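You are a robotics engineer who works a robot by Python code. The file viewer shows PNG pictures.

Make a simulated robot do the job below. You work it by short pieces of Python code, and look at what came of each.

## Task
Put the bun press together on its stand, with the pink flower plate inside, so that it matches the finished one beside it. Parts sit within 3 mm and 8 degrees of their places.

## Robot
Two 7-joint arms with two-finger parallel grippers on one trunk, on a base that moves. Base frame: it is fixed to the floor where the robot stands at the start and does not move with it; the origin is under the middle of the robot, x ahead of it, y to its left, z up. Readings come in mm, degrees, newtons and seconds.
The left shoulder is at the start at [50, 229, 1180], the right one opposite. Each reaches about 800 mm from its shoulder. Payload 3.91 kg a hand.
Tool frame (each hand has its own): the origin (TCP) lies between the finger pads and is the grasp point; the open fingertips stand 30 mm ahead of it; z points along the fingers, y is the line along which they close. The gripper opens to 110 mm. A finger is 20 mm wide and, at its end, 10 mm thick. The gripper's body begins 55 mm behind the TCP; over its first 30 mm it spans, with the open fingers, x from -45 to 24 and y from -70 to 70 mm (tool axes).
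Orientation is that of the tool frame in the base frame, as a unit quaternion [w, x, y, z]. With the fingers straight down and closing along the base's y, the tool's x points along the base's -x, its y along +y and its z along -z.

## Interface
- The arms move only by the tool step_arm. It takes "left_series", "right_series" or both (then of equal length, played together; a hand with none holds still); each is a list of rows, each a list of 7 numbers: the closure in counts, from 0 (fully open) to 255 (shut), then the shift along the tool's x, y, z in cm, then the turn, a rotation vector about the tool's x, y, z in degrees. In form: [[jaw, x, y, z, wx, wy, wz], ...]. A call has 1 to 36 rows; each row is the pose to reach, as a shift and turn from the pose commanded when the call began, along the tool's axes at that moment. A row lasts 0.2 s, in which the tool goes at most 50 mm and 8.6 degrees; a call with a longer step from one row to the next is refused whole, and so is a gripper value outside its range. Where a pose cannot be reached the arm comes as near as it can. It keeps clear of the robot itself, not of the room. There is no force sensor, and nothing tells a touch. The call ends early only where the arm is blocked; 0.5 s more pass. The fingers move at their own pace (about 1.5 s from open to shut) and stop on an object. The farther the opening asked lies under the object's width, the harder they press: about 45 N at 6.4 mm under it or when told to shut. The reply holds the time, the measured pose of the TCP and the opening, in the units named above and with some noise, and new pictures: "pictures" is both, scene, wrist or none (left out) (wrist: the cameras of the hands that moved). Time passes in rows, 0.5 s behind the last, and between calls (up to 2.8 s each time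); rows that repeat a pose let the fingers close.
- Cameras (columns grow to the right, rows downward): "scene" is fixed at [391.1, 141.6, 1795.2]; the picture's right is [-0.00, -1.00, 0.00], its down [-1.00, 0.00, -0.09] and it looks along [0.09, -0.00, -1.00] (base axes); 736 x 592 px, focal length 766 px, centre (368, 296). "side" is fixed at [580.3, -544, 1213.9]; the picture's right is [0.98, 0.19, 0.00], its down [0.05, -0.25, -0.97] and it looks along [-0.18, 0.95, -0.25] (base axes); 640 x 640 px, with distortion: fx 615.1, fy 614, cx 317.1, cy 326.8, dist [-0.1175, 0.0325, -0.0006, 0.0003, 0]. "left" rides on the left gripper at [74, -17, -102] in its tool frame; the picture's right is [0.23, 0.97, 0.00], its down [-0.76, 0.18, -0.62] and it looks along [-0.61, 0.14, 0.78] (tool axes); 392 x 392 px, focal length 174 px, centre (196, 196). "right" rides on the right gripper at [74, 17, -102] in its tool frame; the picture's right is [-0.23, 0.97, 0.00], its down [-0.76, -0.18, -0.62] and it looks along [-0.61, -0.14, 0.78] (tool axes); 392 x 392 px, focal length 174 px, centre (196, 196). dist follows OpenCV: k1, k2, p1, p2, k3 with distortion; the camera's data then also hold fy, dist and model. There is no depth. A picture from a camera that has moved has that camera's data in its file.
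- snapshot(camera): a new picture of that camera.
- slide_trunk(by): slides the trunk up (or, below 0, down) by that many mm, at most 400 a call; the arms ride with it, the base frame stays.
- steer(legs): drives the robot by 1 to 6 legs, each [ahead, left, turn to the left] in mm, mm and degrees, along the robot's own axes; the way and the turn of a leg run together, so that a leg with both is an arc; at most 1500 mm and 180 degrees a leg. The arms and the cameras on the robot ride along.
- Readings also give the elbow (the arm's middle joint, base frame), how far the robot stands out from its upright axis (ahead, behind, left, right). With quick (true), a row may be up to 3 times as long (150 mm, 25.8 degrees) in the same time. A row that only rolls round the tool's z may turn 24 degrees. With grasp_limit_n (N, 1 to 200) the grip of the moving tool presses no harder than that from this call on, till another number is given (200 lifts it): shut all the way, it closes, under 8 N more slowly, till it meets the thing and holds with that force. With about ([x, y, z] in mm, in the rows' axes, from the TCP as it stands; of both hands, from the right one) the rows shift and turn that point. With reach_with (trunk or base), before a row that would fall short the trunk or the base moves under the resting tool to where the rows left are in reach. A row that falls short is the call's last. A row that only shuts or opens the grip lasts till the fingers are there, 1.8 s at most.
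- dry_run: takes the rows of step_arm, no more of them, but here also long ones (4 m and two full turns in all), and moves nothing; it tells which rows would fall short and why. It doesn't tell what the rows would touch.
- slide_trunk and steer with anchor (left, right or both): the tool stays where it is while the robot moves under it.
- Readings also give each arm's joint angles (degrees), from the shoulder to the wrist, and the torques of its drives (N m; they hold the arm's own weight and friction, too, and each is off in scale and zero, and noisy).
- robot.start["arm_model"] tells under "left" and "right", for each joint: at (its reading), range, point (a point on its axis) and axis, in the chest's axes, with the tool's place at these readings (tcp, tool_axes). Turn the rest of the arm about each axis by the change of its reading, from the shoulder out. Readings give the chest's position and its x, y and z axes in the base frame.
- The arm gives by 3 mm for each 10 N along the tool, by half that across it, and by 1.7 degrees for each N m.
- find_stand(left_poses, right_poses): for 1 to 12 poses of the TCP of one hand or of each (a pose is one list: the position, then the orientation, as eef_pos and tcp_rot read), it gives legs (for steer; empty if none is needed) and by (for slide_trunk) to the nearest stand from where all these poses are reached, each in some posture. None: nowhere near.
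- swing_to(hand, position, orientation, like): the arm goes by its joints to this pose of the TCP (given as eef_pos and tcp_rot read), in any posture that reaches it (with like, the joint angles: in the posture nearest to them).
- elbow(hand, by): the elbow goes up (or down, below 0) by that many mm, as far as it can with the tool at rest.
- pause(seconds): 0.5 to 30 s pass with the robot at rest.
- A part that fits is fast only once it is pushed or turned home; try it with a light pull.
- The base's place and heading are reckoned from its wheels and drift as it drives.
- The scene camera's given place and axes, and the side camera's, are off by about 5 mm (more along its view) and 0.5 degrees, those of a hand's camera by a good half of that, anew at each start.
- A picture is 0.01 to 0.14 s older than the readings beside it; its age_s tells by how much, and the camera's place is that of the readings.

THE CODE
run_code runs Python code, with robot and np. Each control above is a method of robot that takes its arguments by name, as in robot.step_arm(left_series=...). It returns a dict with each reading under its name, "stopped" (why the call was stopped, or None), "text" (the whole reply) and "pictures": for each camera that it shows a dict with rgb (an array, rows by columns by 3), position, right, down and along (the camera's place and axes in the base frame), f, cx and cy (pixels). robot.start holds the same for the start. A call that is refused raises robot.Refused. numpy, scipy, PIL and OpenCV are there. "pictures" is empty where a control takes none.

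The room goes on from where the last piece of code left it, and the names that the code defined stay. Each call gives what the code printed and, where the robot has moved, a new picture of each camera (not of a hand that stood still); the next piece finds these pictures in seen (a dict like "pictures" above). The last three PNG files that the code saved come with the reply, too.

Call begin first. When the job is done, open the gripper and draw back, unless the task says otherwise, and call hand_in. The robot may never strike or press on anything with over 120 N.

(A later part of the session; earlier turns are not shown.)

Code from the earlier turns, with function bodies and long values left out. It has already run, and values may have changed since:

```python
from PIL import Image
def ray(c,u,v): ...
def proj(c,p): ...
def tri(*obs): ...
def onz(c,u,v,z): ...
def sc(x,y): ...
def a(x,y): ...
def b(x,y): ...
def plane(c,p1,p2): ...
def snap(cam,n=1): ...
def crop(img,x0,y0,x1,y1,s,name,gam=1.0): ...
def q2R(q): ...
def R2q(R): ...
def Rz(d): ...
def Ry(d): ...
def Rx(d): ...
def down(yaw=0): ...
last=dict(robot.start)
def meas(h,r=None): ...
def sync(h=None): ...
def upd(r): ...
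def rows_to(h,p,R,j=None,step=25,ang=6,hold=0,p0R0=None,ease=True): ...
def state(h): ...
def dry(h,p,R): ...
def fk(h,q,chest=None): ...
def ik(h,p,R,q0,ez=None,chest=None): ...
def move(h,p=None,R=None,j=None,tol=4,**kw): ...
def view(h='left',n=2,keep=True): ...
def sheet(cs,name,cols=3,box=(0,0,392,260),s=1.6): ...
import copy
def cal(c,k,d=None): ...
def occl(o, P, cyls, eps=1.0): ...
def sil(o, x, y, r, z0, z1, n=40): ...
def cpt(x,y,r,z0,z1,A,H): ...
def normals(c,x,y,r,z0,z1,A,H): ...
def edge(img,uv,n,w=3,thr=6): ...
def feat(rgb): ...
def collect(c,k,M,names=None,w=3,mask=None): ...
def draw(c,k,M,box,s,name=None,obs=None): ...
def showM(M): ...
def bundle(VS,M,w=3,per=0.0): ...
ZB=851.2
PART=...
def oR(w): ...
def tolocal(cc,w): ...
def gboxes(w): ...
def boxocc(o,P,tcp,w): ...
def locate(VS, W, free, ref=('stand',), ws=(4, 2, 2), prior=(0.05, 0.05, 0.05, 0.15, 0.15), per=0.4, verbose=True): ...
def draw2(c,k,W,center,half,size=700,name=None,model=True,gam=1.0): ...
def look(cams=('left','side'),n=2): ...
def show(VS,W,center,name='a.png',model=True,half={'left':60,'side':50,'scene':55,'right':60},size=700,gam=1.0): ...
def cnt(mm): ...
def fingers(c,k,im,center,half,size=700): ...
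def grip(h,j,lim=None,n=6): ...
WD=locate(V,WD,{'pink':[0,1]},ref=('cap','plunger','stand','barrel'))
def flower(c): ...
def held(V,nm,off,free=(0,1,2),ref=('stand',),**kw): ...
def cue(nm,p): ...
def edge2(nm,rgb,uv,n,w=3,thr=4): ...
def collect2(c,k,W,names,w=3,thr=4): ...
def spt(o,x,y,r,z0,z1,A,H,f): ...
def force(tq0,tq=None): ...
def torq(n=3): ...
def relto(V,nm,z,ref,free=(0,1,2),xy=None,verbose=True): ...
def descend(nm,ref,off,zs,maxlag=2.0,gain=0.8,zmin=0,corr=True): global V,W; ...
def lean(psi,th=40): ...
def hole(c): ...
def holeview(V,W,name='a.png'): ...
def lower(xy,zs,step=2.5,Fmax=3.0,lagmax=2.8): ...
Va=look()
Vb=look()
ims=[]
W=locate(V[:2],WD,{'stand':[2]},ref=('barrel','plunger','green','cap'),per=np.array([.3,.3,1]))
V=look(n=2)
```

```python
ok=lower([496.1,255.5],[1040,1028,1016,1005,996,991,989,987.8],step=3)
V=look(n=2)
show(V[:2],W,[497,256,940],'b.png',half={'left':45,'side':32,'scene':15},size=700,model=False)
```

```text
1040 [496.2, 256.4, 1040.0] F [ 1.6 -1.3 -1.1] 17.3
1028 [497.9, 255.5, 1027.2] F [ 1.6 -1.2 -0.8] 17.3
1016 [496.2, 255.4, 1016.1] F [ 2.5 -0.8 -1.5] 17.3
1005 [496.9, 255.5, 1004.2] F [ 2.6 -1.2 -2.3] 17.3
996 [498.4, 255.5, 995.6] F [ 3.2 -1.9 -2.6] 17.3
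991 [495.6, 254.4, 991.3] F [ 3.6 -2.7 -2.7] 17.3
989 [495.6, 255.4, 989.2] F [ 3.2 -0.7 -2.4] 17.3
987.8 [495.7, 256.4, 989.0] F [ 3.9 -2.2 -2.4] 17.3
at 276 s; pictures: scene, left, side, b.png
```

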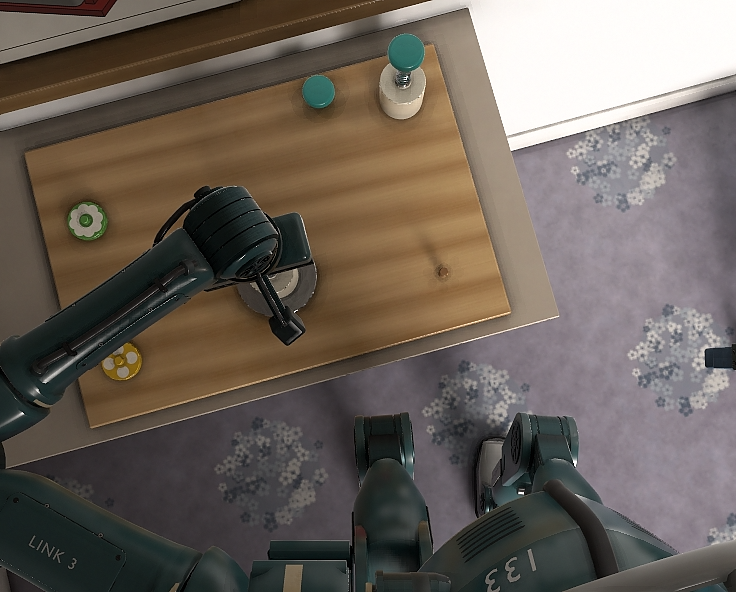

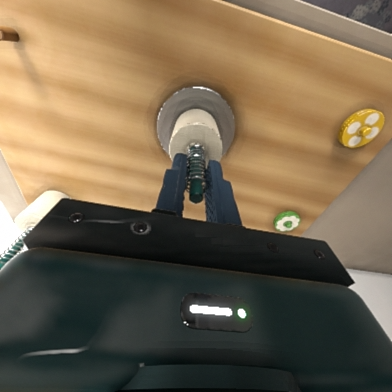

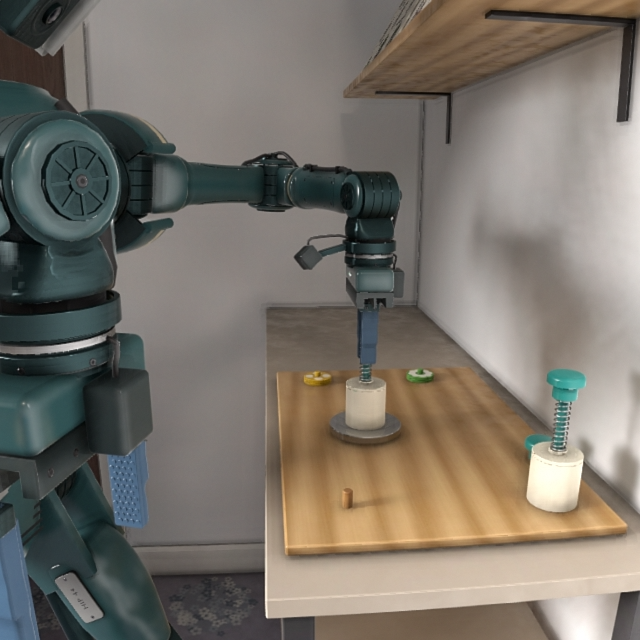

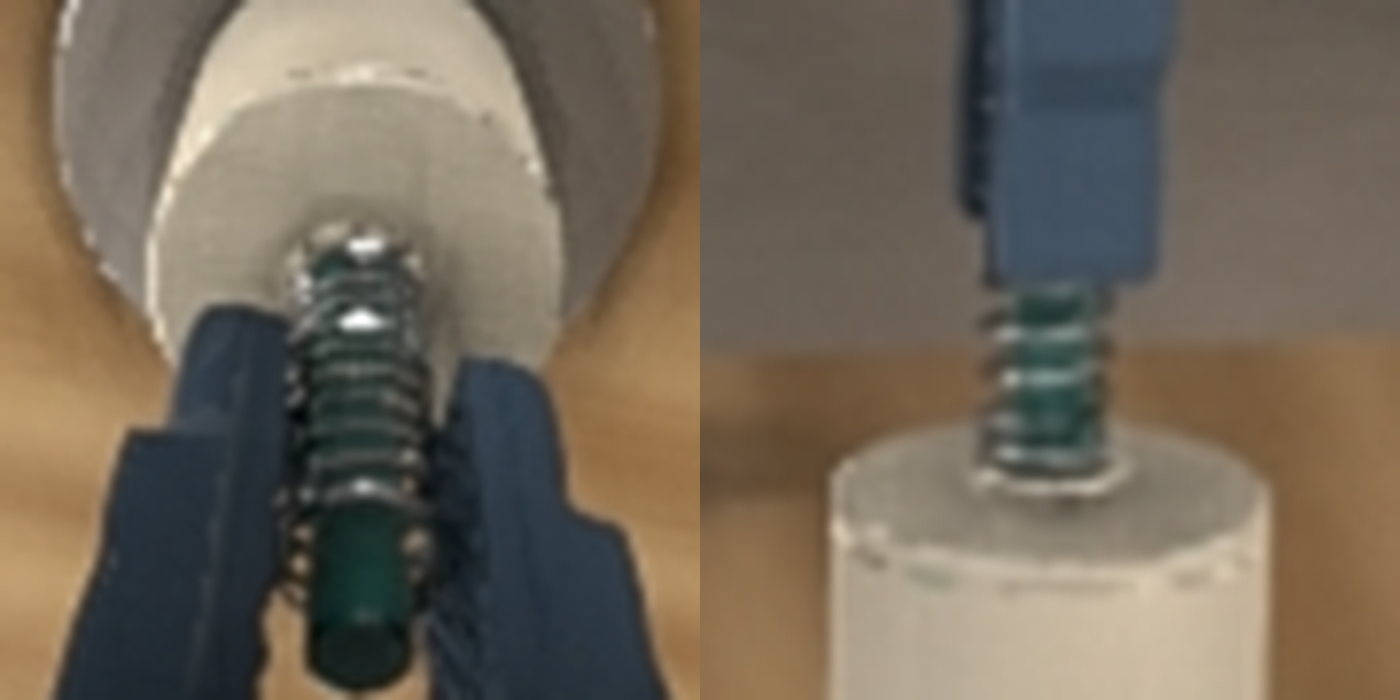

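```python
move('left',[496.7,255.5,988.2],step=2)
grip('left',cnt(45),n=4)
move('left',[496.7,255.5,1050],step=10)
Vr=look(n=3)
move('left',[620,230,1050],down(35),step=20,j=cnt(58))
Vs=look(('side','scene'),n=3)
dry('left',[727.3,204.5,889],down(35))
move('left',[715,204.5,1045],step=15)
V=look(n=2);W=locate(V,WD,{'cap':[0,1]},ref=('fin',),per=np.array([.3,.3,1]));print('true tcp',meas('left')[0]+V[0][0]['dp'],last['left_joint angles'])
show(Vs,WD,[497,256,960],half={'side':60,'scene':40},size=800,model=False)
```

```text
left t 276.0 pos [498.8 254.9 987.7] err [ 2.1 -0.6 -0.5] rot err [-0.03  0.23 -0.05] w 17.3 elbow [307.1, 484.9, 1186.0] chest z 1195.5
left t 277.4 pos [498.9 254.8 987.7] err [ 2.2 -0.7 -0.5] rot err [-0.03  0.23 -0.05] w 45.2 elbow [307.1, 484.9, 1186.0] chest z 1195.5
left t 279.3 pos [ 497.4  254.6 1049.4] err [ 0.7 -0.9 -0.6] rot err [ 0.   -0.    0.06] w 45.2 elbow [307.7, 484.5, 1203.0] chest z 1196.5
left t 281.5 pos [ 622.9  228.  1050.7] err [ 2.9 -2.   0.7] rot err [-0.07  0.22  0.17] w 58.1 elbow [395.6, 421.3, 1209.5] chest z 1194.9
every row is in reach
left t 283.8 pos [ 717.8  204.2 1044.6] err [ 2.8 -0.3 -0.4] rot err [-0.07  0.22  0.02] w 58.1 elbow [452.1, 338.6, 1209.0] chest z 1197.4
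cap [727.55 204.19 851.2    0.     0.  ] sd [0.11, 0.14]
 dp [array([0.9, 0.1, 0.2])]  res [('le', 'cap', 1, 60, 0.16), ('si', 'cap', 0, 3, 1.15), ('si', 'cap', 1, 30, 0.19)]
true tcp [ 718.27755293  204.41740754 1044.82296678] [91.9, 29.3, -85.9, 60.4, 89.0, -95.2, 66.0]
at 284 s; pictures: scene, left, side, a.png
```

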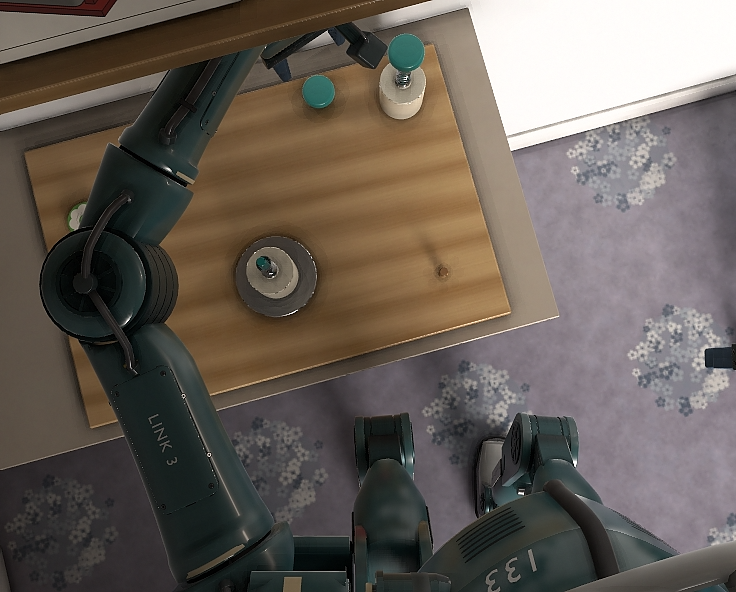

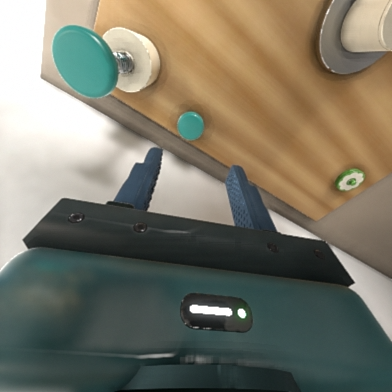

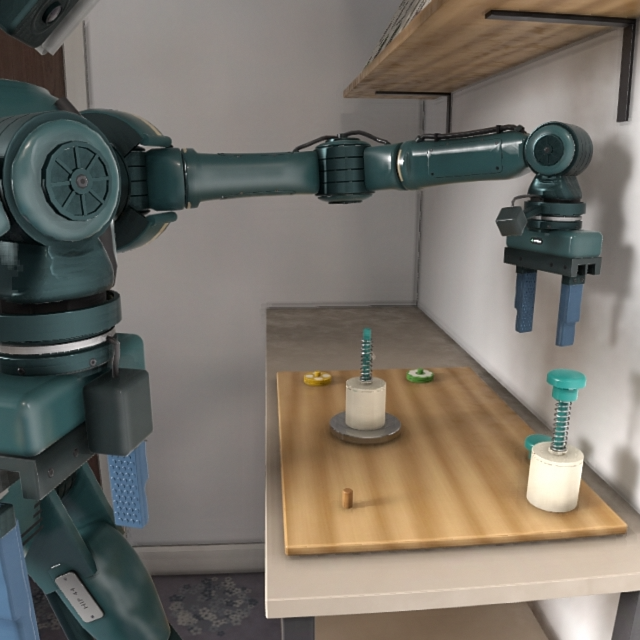

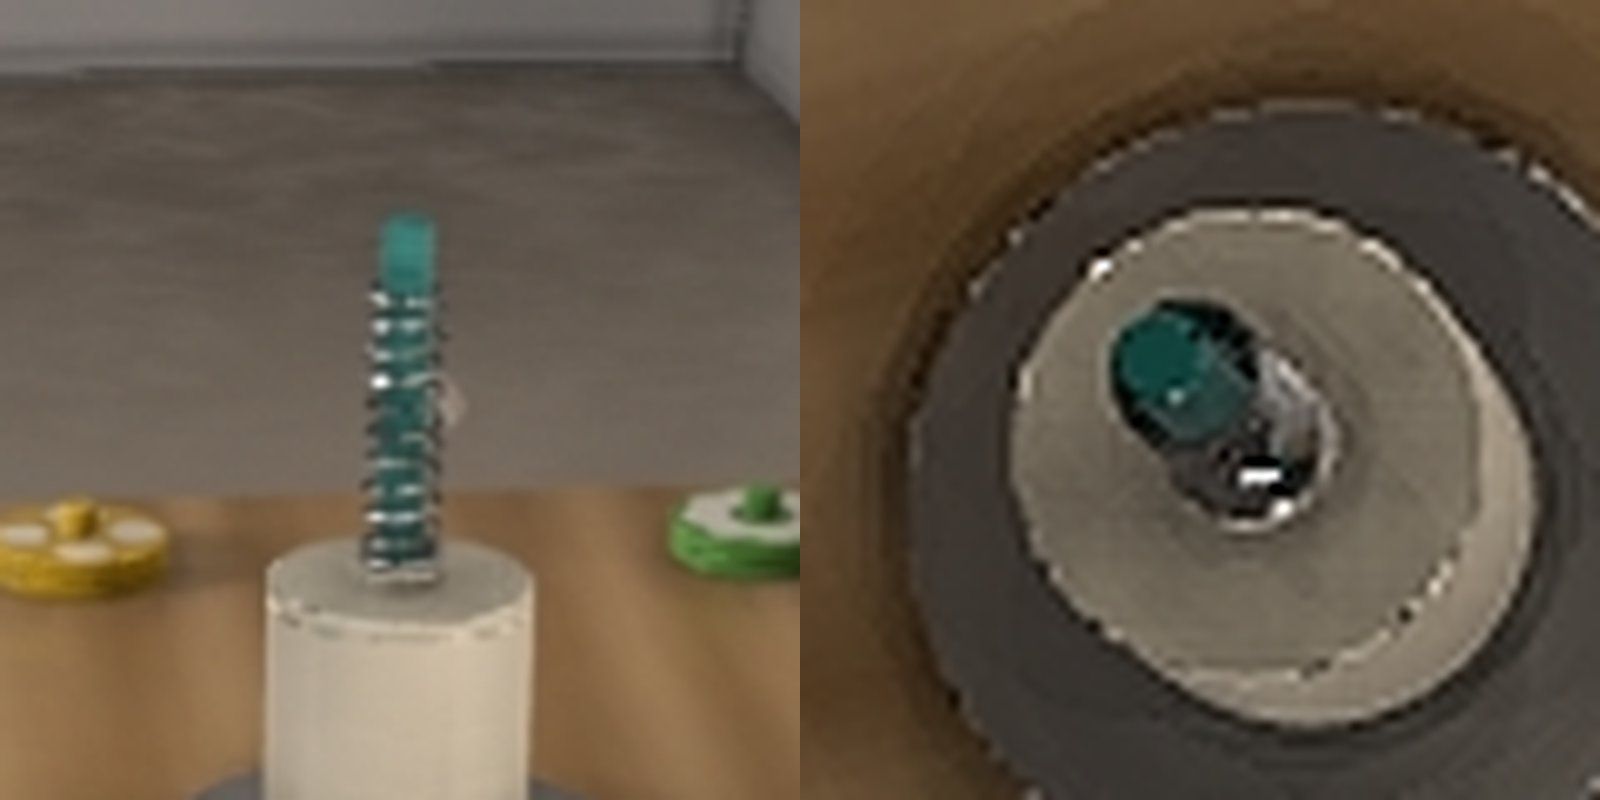

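```python
WD['spring']=np.array([497.1,256,927,0,0]);WD['cap'][:2]=[727.4,204.4]
move('left',[725,204.5,940],step=12,tol=6)
V=look(n=2);W=locate(V,WD,{'cap':[2]},ref=('fin',),per=np.array([.3,.3,1]));tp=meas('left')[0]+V[0][0]['dp'];print('true tcp',tp)
show(V,W,W['cap'][:3]+[0,0,60],half={'left':110,'side':100},size=800,model=False)
```

```text
left t 286.5 pos [726.4 205.  939.3] err [ 1.4  0.5 -0.7] rot err [-0.03  0.11  0.02] w 58.1 elbow [454.4, 330.6, 1159.2] chest z 1199.7
cap [727.4  204.4  851.24   0.     0.  ] sd [0.13]
 dp [array([0.8, 0.6, 0.3])]  res [('le', 'cap', 1, 58, 0.28), ('si', 'cap', 0, 4, 1.0), ('si', 'cap', 1, 29, 0.22)]
true tcp [727.10527511 205.70082126 939.77805718]
at 287 s; pictures: scene, left, side, a.png
```

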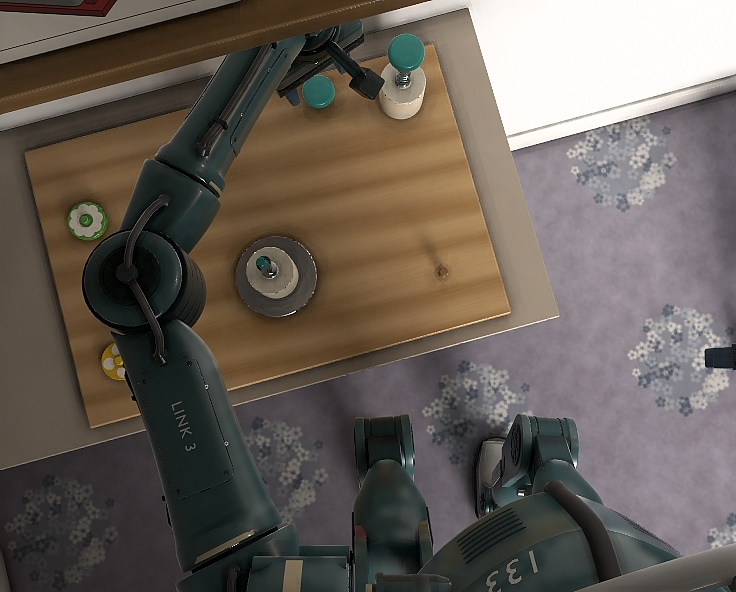

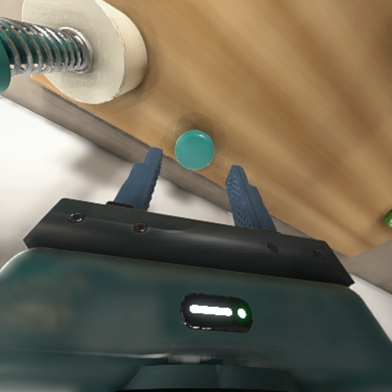

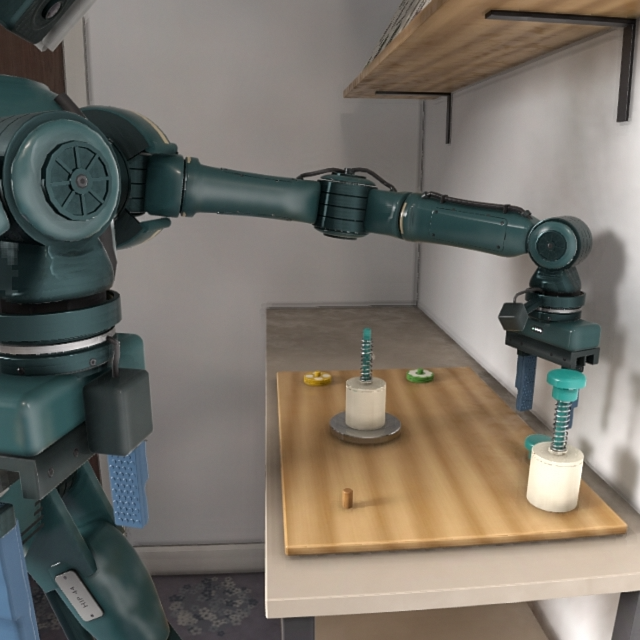

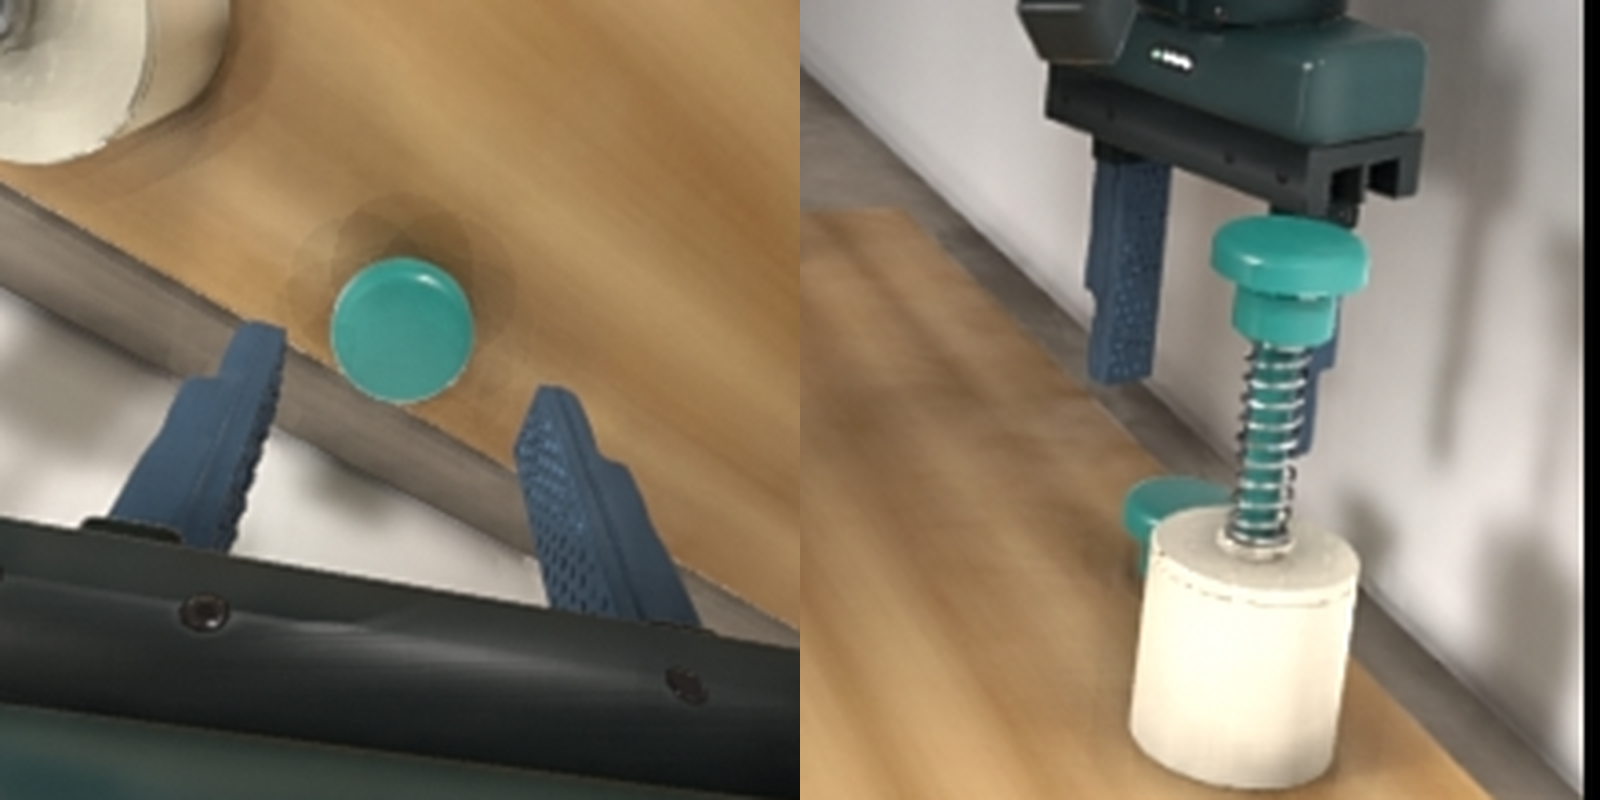

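```python
move('left',[725.3,203.6,890],step=7,tol=6)
V=look(n=2);W=locate(V,WD,{'cap':[2]},ref=('fin',),per=np.array([.3,.3,1]));tp=meas('left')[0]+V[0][0]['dp'];print('true tcp',tp)
ce=W['cap'][:3]+[0,0,20]
Image.fromarray(np.hstack([fingers(c,k,draw2(c,k,W,ce,h,800),ce,h,800) for (c,k),h in zip(V,(60,50))])).save('a.png')
```

```text
left t 289.1 pos [726.  204.2 889.5] err [ 0.7  0.6 -0.5] rot err [-0.03  0.11  0.02] w 58.1 elbow [452.1, 321.4, 1134.7] chest z 1195.6
cap [727.4 204.4 851.1   0.    0. ] sd [0.17]
 dp [array([ 0.2, -1.1,  0.6])]  res [('le', 'cap', 1, 51, 0.18), ('si', 'cap', 0, 4, 0.93), ('si', 'cap', 1, 18, 0.37)]
true tcp [726.22167281 203.24616845 890.0561853 ]
at 290 s; pictures: scene, left, side, a.png
```

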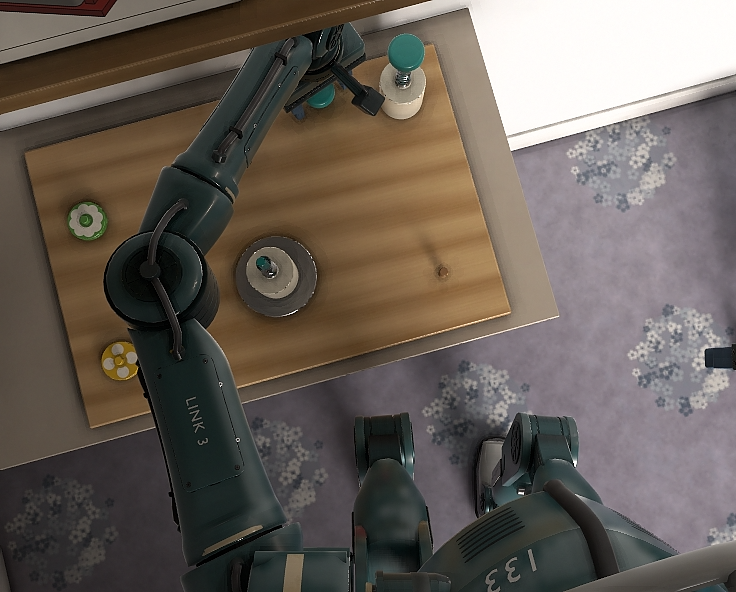

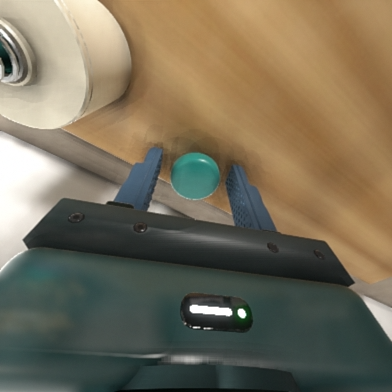

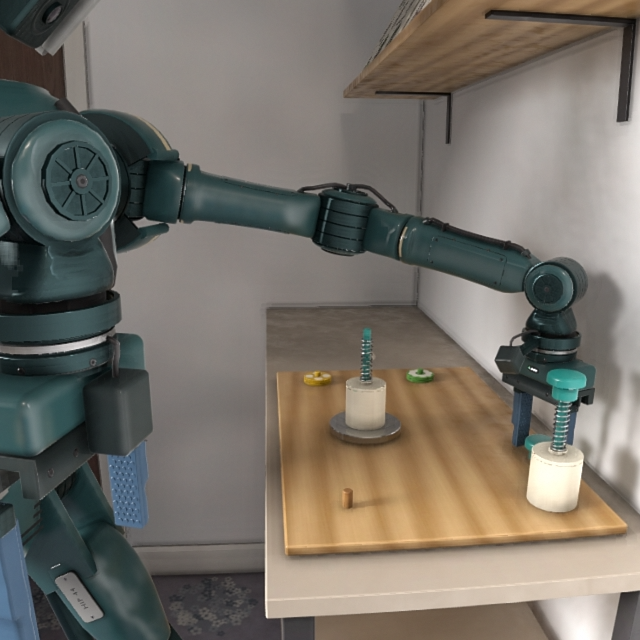

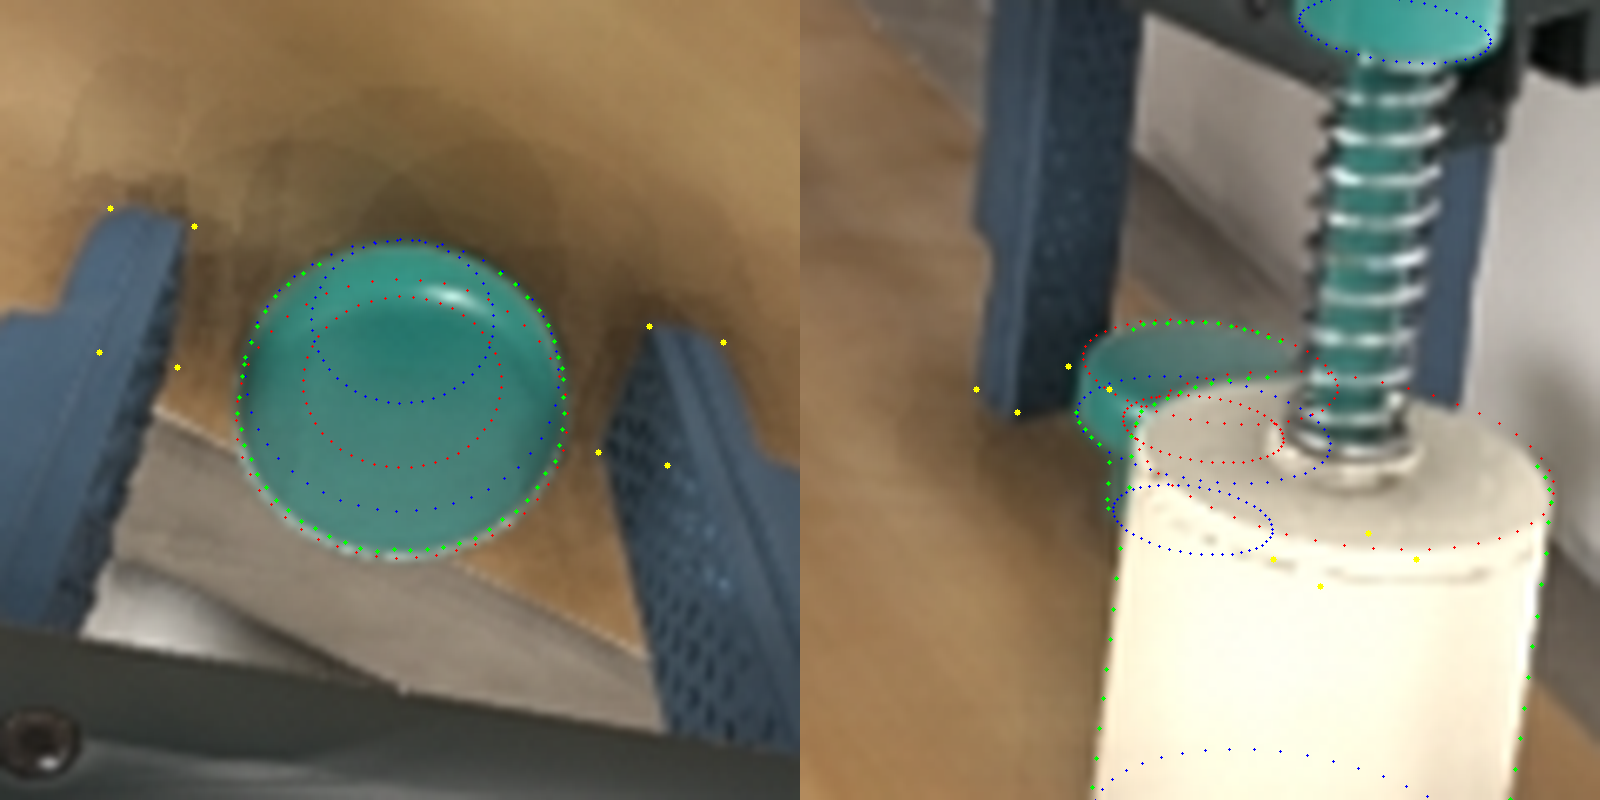

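```python
move('left',[726.2,204.4,890],step=2,tol=6)
grip('left',cnt(47),n=2)
grip('left',255,40)
Vc0=look()
move('left',[726.2,204.4,896],step=2,tol=6)
Vc1=look()
move('left',[726.2,204.4,925],step=4,tol=6)
V=look()
ims=[np.array(Image.fromarray(v[0][0]['rgb'].astype(np.uint8)).crop((156,136,236,216)).resize((480,480),Image.LANCZOS)) for v in(Vc0,Vc1,V)]
ims.append(draw2(V[1][0],'side',WD,[727,204,900],45,480,model=False))
Image.fromarray(np.hstack(ims)).save('a.png')
```

```text
left t 290.2 pos [726.  205.4 888.9] err [-0.2  1.  -1.1] rot err [-0.03  0.11 -0.2 ] w 58.1 elbow [454.6, 317.9, 1141.2] chest z 1195.6
left t 291.9 pos [726.  205.3 888.9] err [-0.2  0.9 -1.1] rot err [-0.03  0.11 -0.2 ] w 47.1 elbow [454.6, 317.9, 1141.2] chest z 1195.6
left t 293.7 pos [726.  205.3 888.9] err [-0.2  0.9 -1.1] rot err [-0.03  0.11 -0.2 ] w 38.0 elbow [454.6, 317.9, 1141.2] chest z 1195.6
left t 295.1 pos [727.4 205.8 895.9] err [ 1.2  1.4 -0.1] rot err [-0.03  0.11 -0.2 ] w 38.0 elbow [454.6, 317.3, 1141.1] chest z 1195.6
left t 297.6 pos [726.8 205.1 924. ] err [ 0.6  0.7 -1. ] rot err [-0.03  0.11 -0.2 ] w 38.0 elbow [457.0, 327.5, 1151.5] chest z 1195.6
at 298 s; pictures: scene, left, side, a.png
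```

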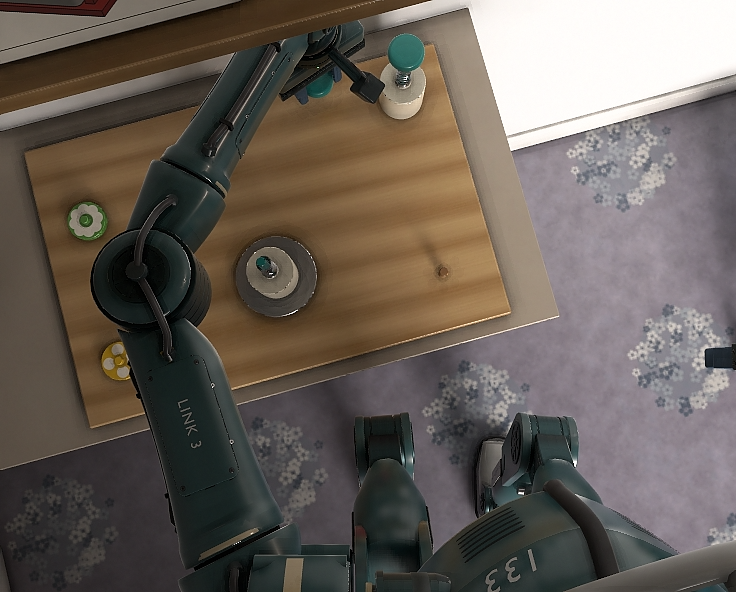

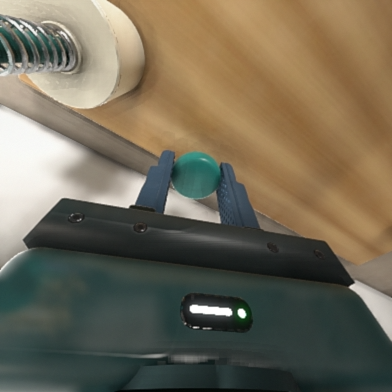

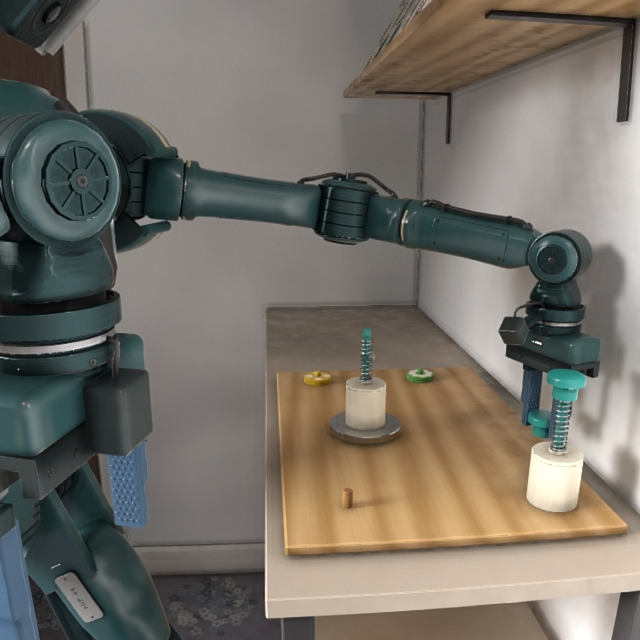

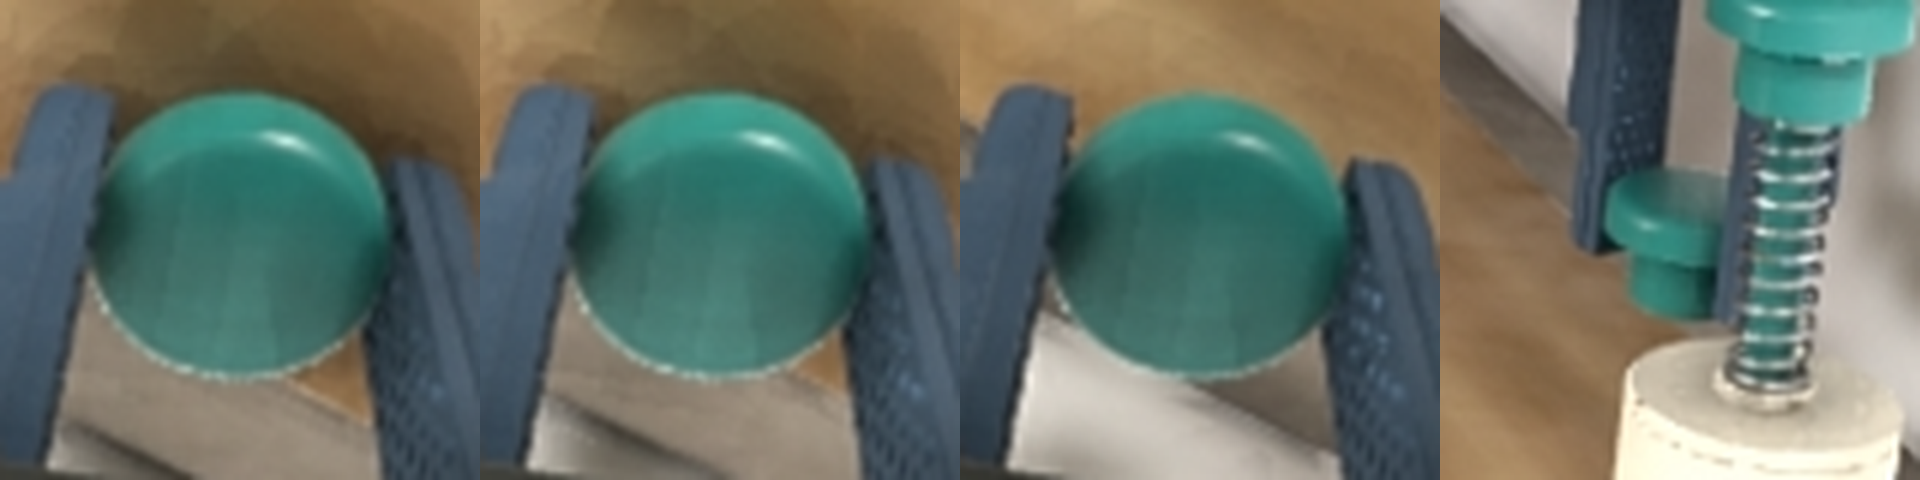

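```python
WD.pop('cap',None)
move('left',[724,206,1020],step=10,tol=6)
move('left',[640,230,1070],step=12,tol=6)
move('left',[496.5,255.6,1070],down(15),step=12,tol=6)
PART['tip']=([[4.9,0,13]],1.0);PART['cap']=([[12.6,0,16],[19.6,16,26]],2.3)
_cue=cue
def cue(nm,p): return _cue('plunger' if nm=='tip' else nm,p)
WD.pop('plunger',None);WD.pop('pink',None);WD['tip']=np.array([497.1,255.8,986,0,0]);PART['spring']=([[8.3,0,57]],0.8)
V=look(n=3)
W=copy.deepcopy(WD);W['cap']=np.array([497.3,256,1031.5,0,0])
W=locate(V,W,{'cap':[0,1,2],'tip':[0,1,2]},ref=('barrel',),per=np.array([.3,.3,2]));print(W['cap']-W['tip'])
show(V,W,[497,256,1010],half={'left':45,'side':40},size=800)
Wt=locate(Vs,WD,{'tip':[0,1,2],'barrel':[0,1]},ref=())
Wt=locate(Vr,WD,{'tip':[0,1,2]},ref=('barrel',),per=np.array([.3,.3,2]))
show(Vr+Vs[1:],Wt,[497,256,995],'b.png',half={'left':25,'side':15,'scene':15},size=600)
```

```text
left t 300.5 pos [ 723.8  207.5 1021.3] err [-0.2  1.5  1.3] rot err [-0.03  0.11 -0.2 ] w 38.0 elbow [453.0, 340.0, 1200.6] chest z 1199.0
left t 302.9 pos [ 641.1  231.9 1070.7] err [1.1 1.9 0.7] rot err [-0.11 -0.03  0.02] w 38.0 elbow [403.5, 409.5, 1217.6] chest z 1191.0
left t 305.9 pos [ 496.9  255.5 1069.7] err [ 0.4 -0.1 -0.3] rot err [-0.01  0.11  0.17] w 38.0 elbow [307.4, 485.9, 1208.2] chest z 1187.6
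cap [ 498.89  257.31 1030.24    0.      0.  ] sd [0.15, 0.17, 0.12]
tip [496.78 256.63 984.45   0.     0.  ] sd [0.21, 0.36, 0.38]
 dp [array([-0.9, -0.2,  0.7])]  res [('le', 'cap', 1, 30, 0.12), ('le', 'tip', 0, 9, 0.53), ('si', 'cap', 0, 28, 0.19), ('si', 'cap', 1, 18, 0.36), ('si', 'tip', 0, 14, 0.23)]
[ 2.10575128  0.68749502 45.78862512  0.          0.        ]
tip [496.86 255.99 984.63   0.     0.  ] sd [0.17, 0.31, 0.44]
barrel [497.   255.63 863.3    0.     0.  ] sd [0.06, 0.08]
 dp []  res [('si', 'tip', 0, 14, 0.35), ('si', 'barr', 0, 73, 0.18), ('sc', 'tip', 0, 7, 0.24), ('sc', 'barr', 0, 80, 0.14)]
tip [496.54 256.37 984.88   0.     0.  ] sd [0.23, 0.38, 0.38]
 dp [array([0.3, 0.1, 0.1])]  res [('le', 'tip', 0, 12, 0.58), ('si', 'tip', 0, 10, 0.27)]
at 306 s; pictures: scene, left, side, a.png, b.png
```

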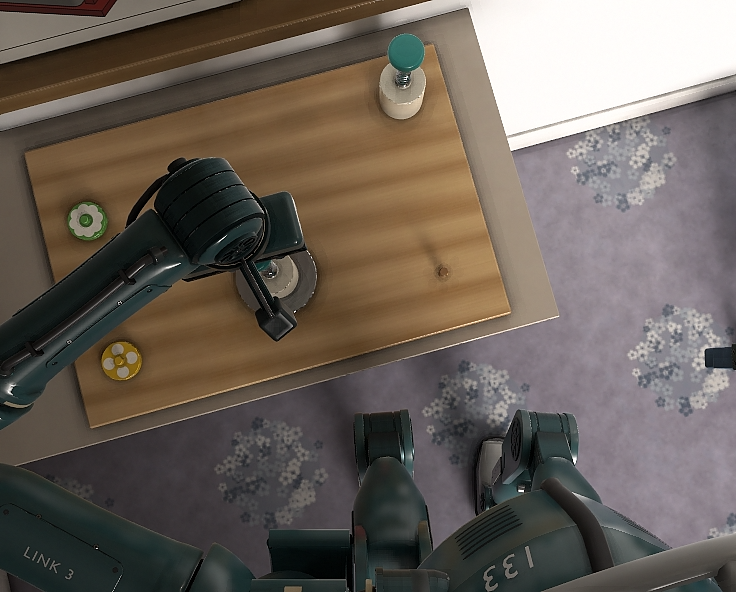

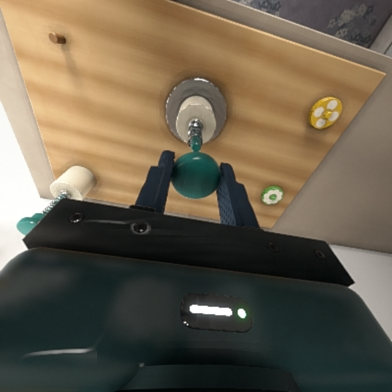

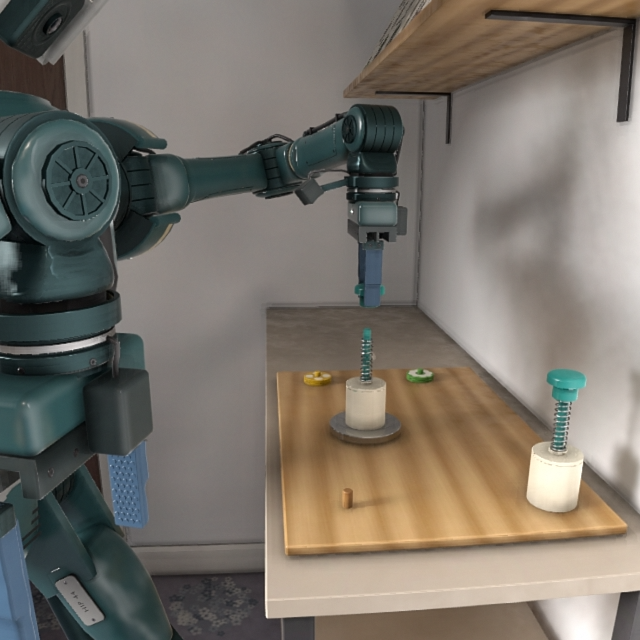

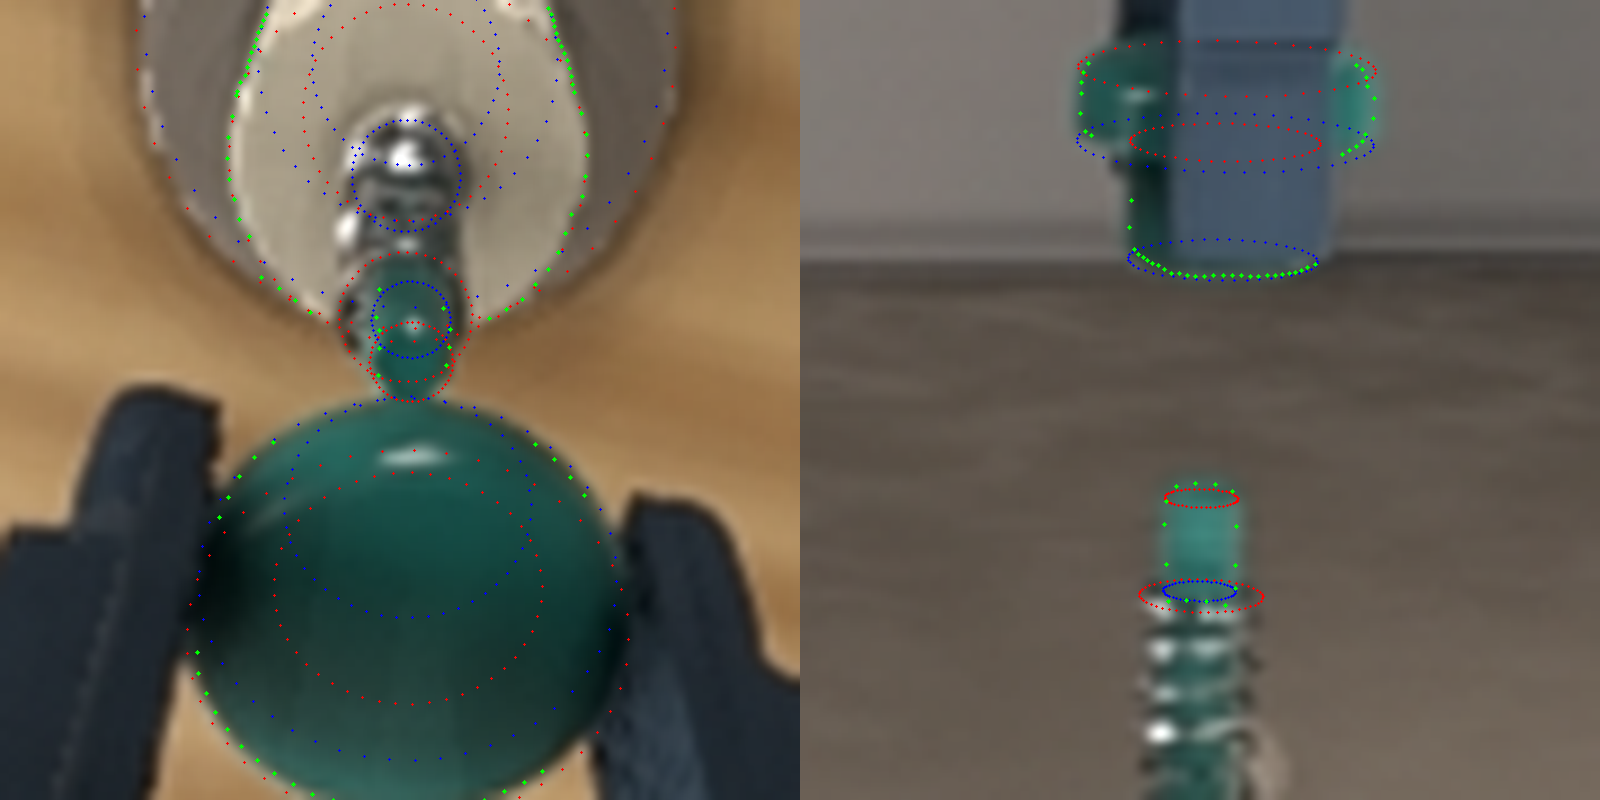

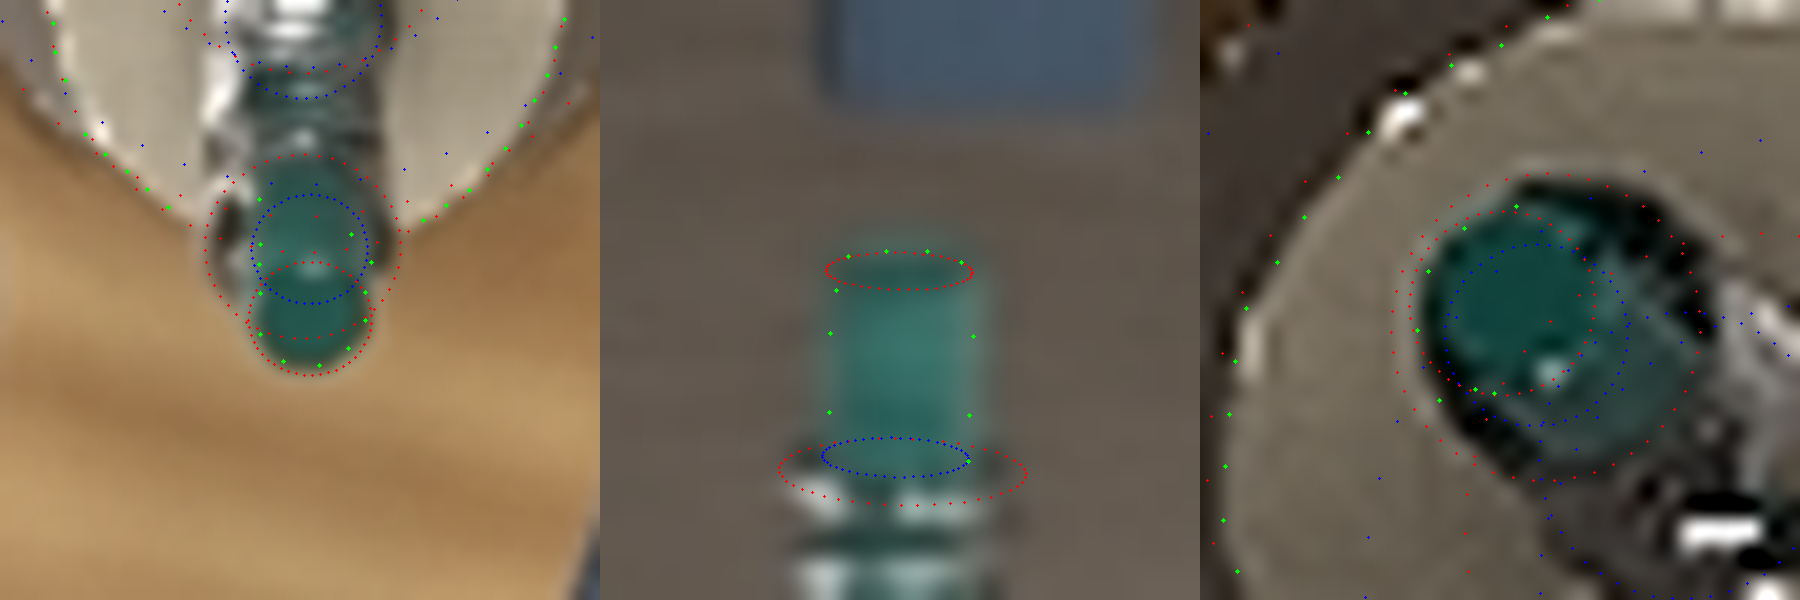

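```python
WD['tip']=np.array([496.8,256.45,985.5,0,0])
move('left',[494.5,254.9,1041.5],step=4)
V=look(n=3)
W=relto(V,'cap',1001.7,('tip','barrel'))
show(V,W,[497,256,1005],half={'left':45,'side':30},size=800)
```

```text
left t 308.3 pos [ 495.6  253.4 1040.8] err [ 1.1 -1.5 -0.7] rot err [0.18 0.37 0.17] w 38.0 elbow [307.5, 485.4, 1200.3] chest z 1187.6
   cap rel ('tip', 'barrel') [ 0.24  0.03 16.13  0.    0.  ] dp [-1.   0.5  0. ]
at 309 s; pictures: scene, left, side, a.png
```

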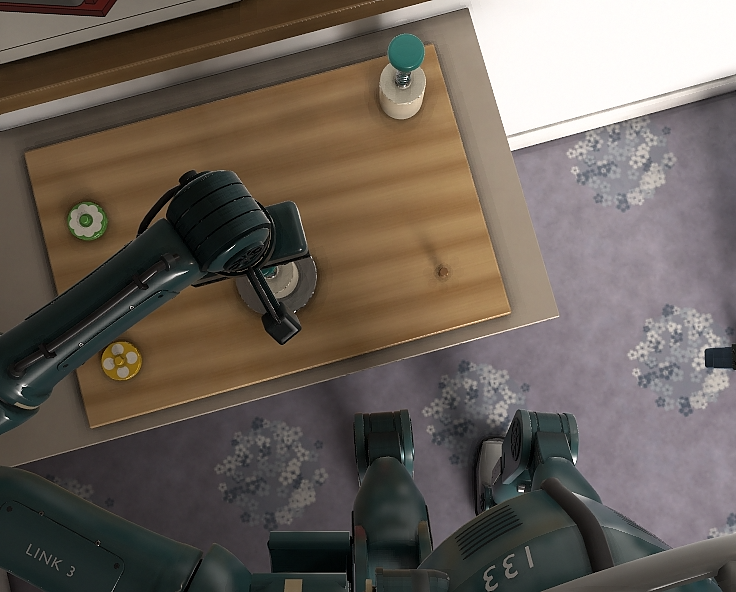

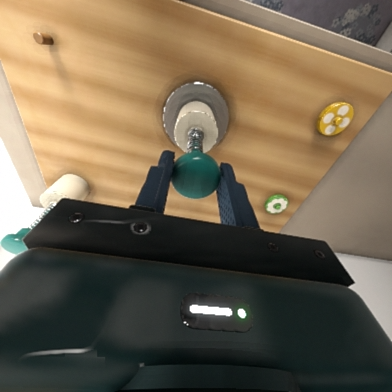

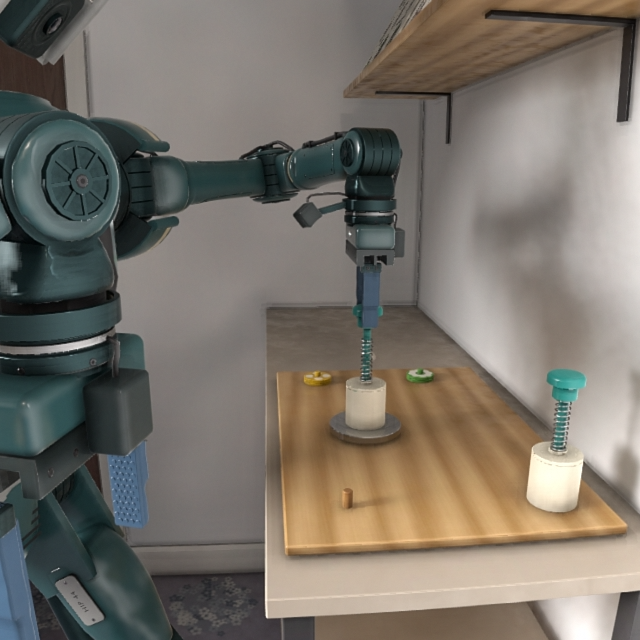

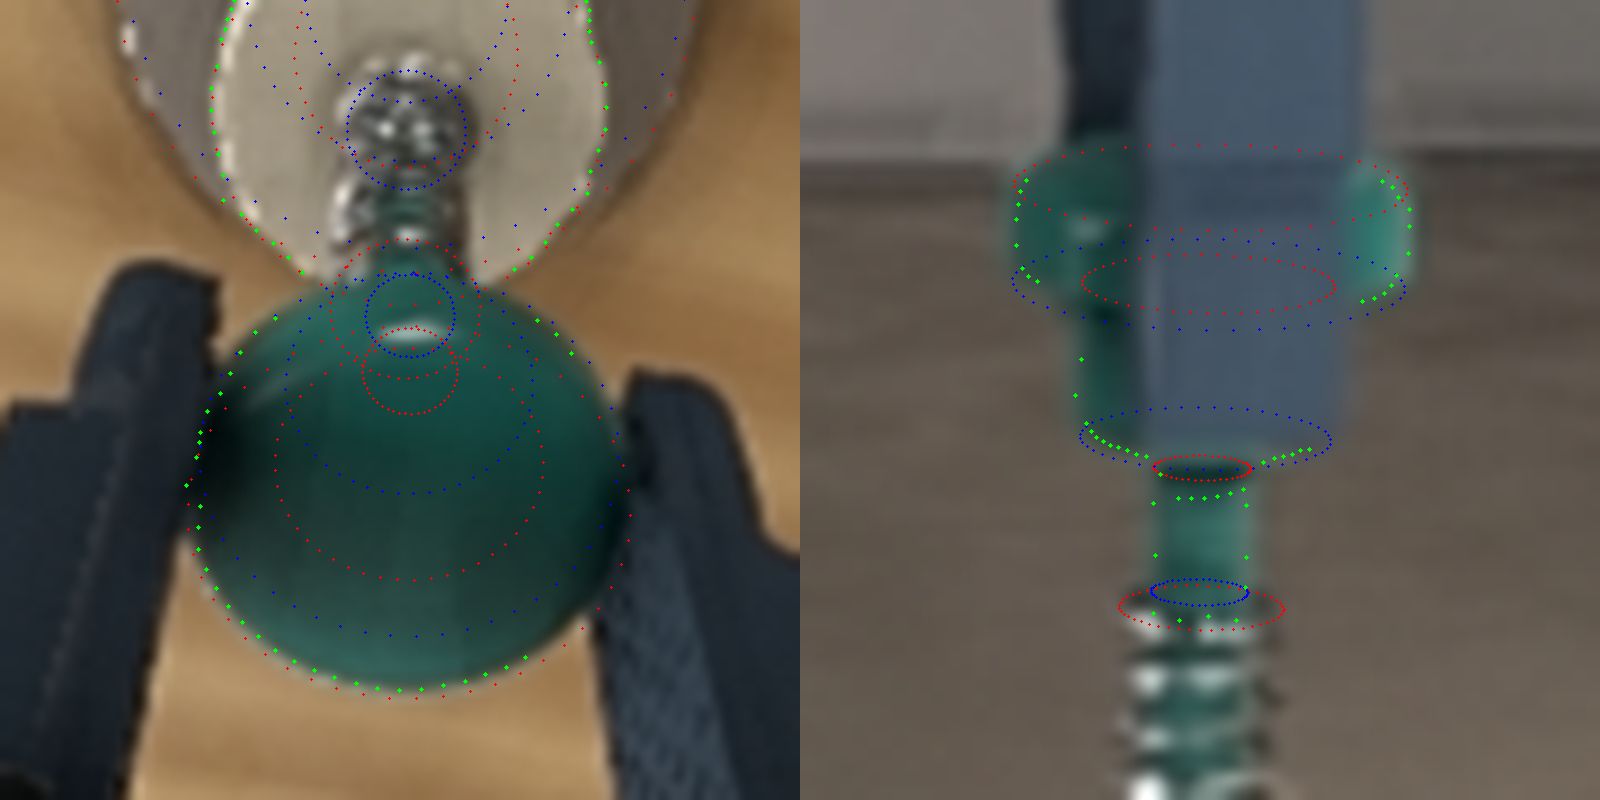

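```python
tq0=torq(2)
descend('cap',('tip','barrel'),39.8,[1039.8,1038.3,1036.8,1035.3,1033.5],maxlag=1.8,gain=0.6)
show(V,W,[497,256,1000],half={'left':45,'side':30},size=700,model=False)
```

```text
cmd [494.5 254.9] 1039.8 meas [495.5, 255.1, 1038.2] rel [-0.06 -0.46 15.33] lag 0.8 F [ 0.4 -0.9 -0.4] w 38.0
cmd [494.5 255.2] 1038.3 meas [495.1, 255.9, 1038.3] rel [-0.86  0.66 14.43] lag 1.4 F [-0.4  0.4  0.2] w 38.0
cmd [495.  254.8] 1036.8 meas [495.2, 255.5, 1037.2] rel [ 0.18  0.71 12.22] lag 0.7 F [0.2 0.2 0.3] w 38.0
cmd [495.  254.4] 1035.3 meas [494.6, 254.9, 1034.9] rel [-0.48  0.38 10.29] lag 0.3 F [ 0.2  0.1 -0.1] w 38.0
cmd [495.3 254.1] 1033.5 meas [494.8, 254.9, 1033.4] rel [-0.35 -0.77  8.74] lag 0.5 F [ 0.9 -0.7 -0.4] w 38.0
at 316 s; pictures: scene, left, side, a.png
```

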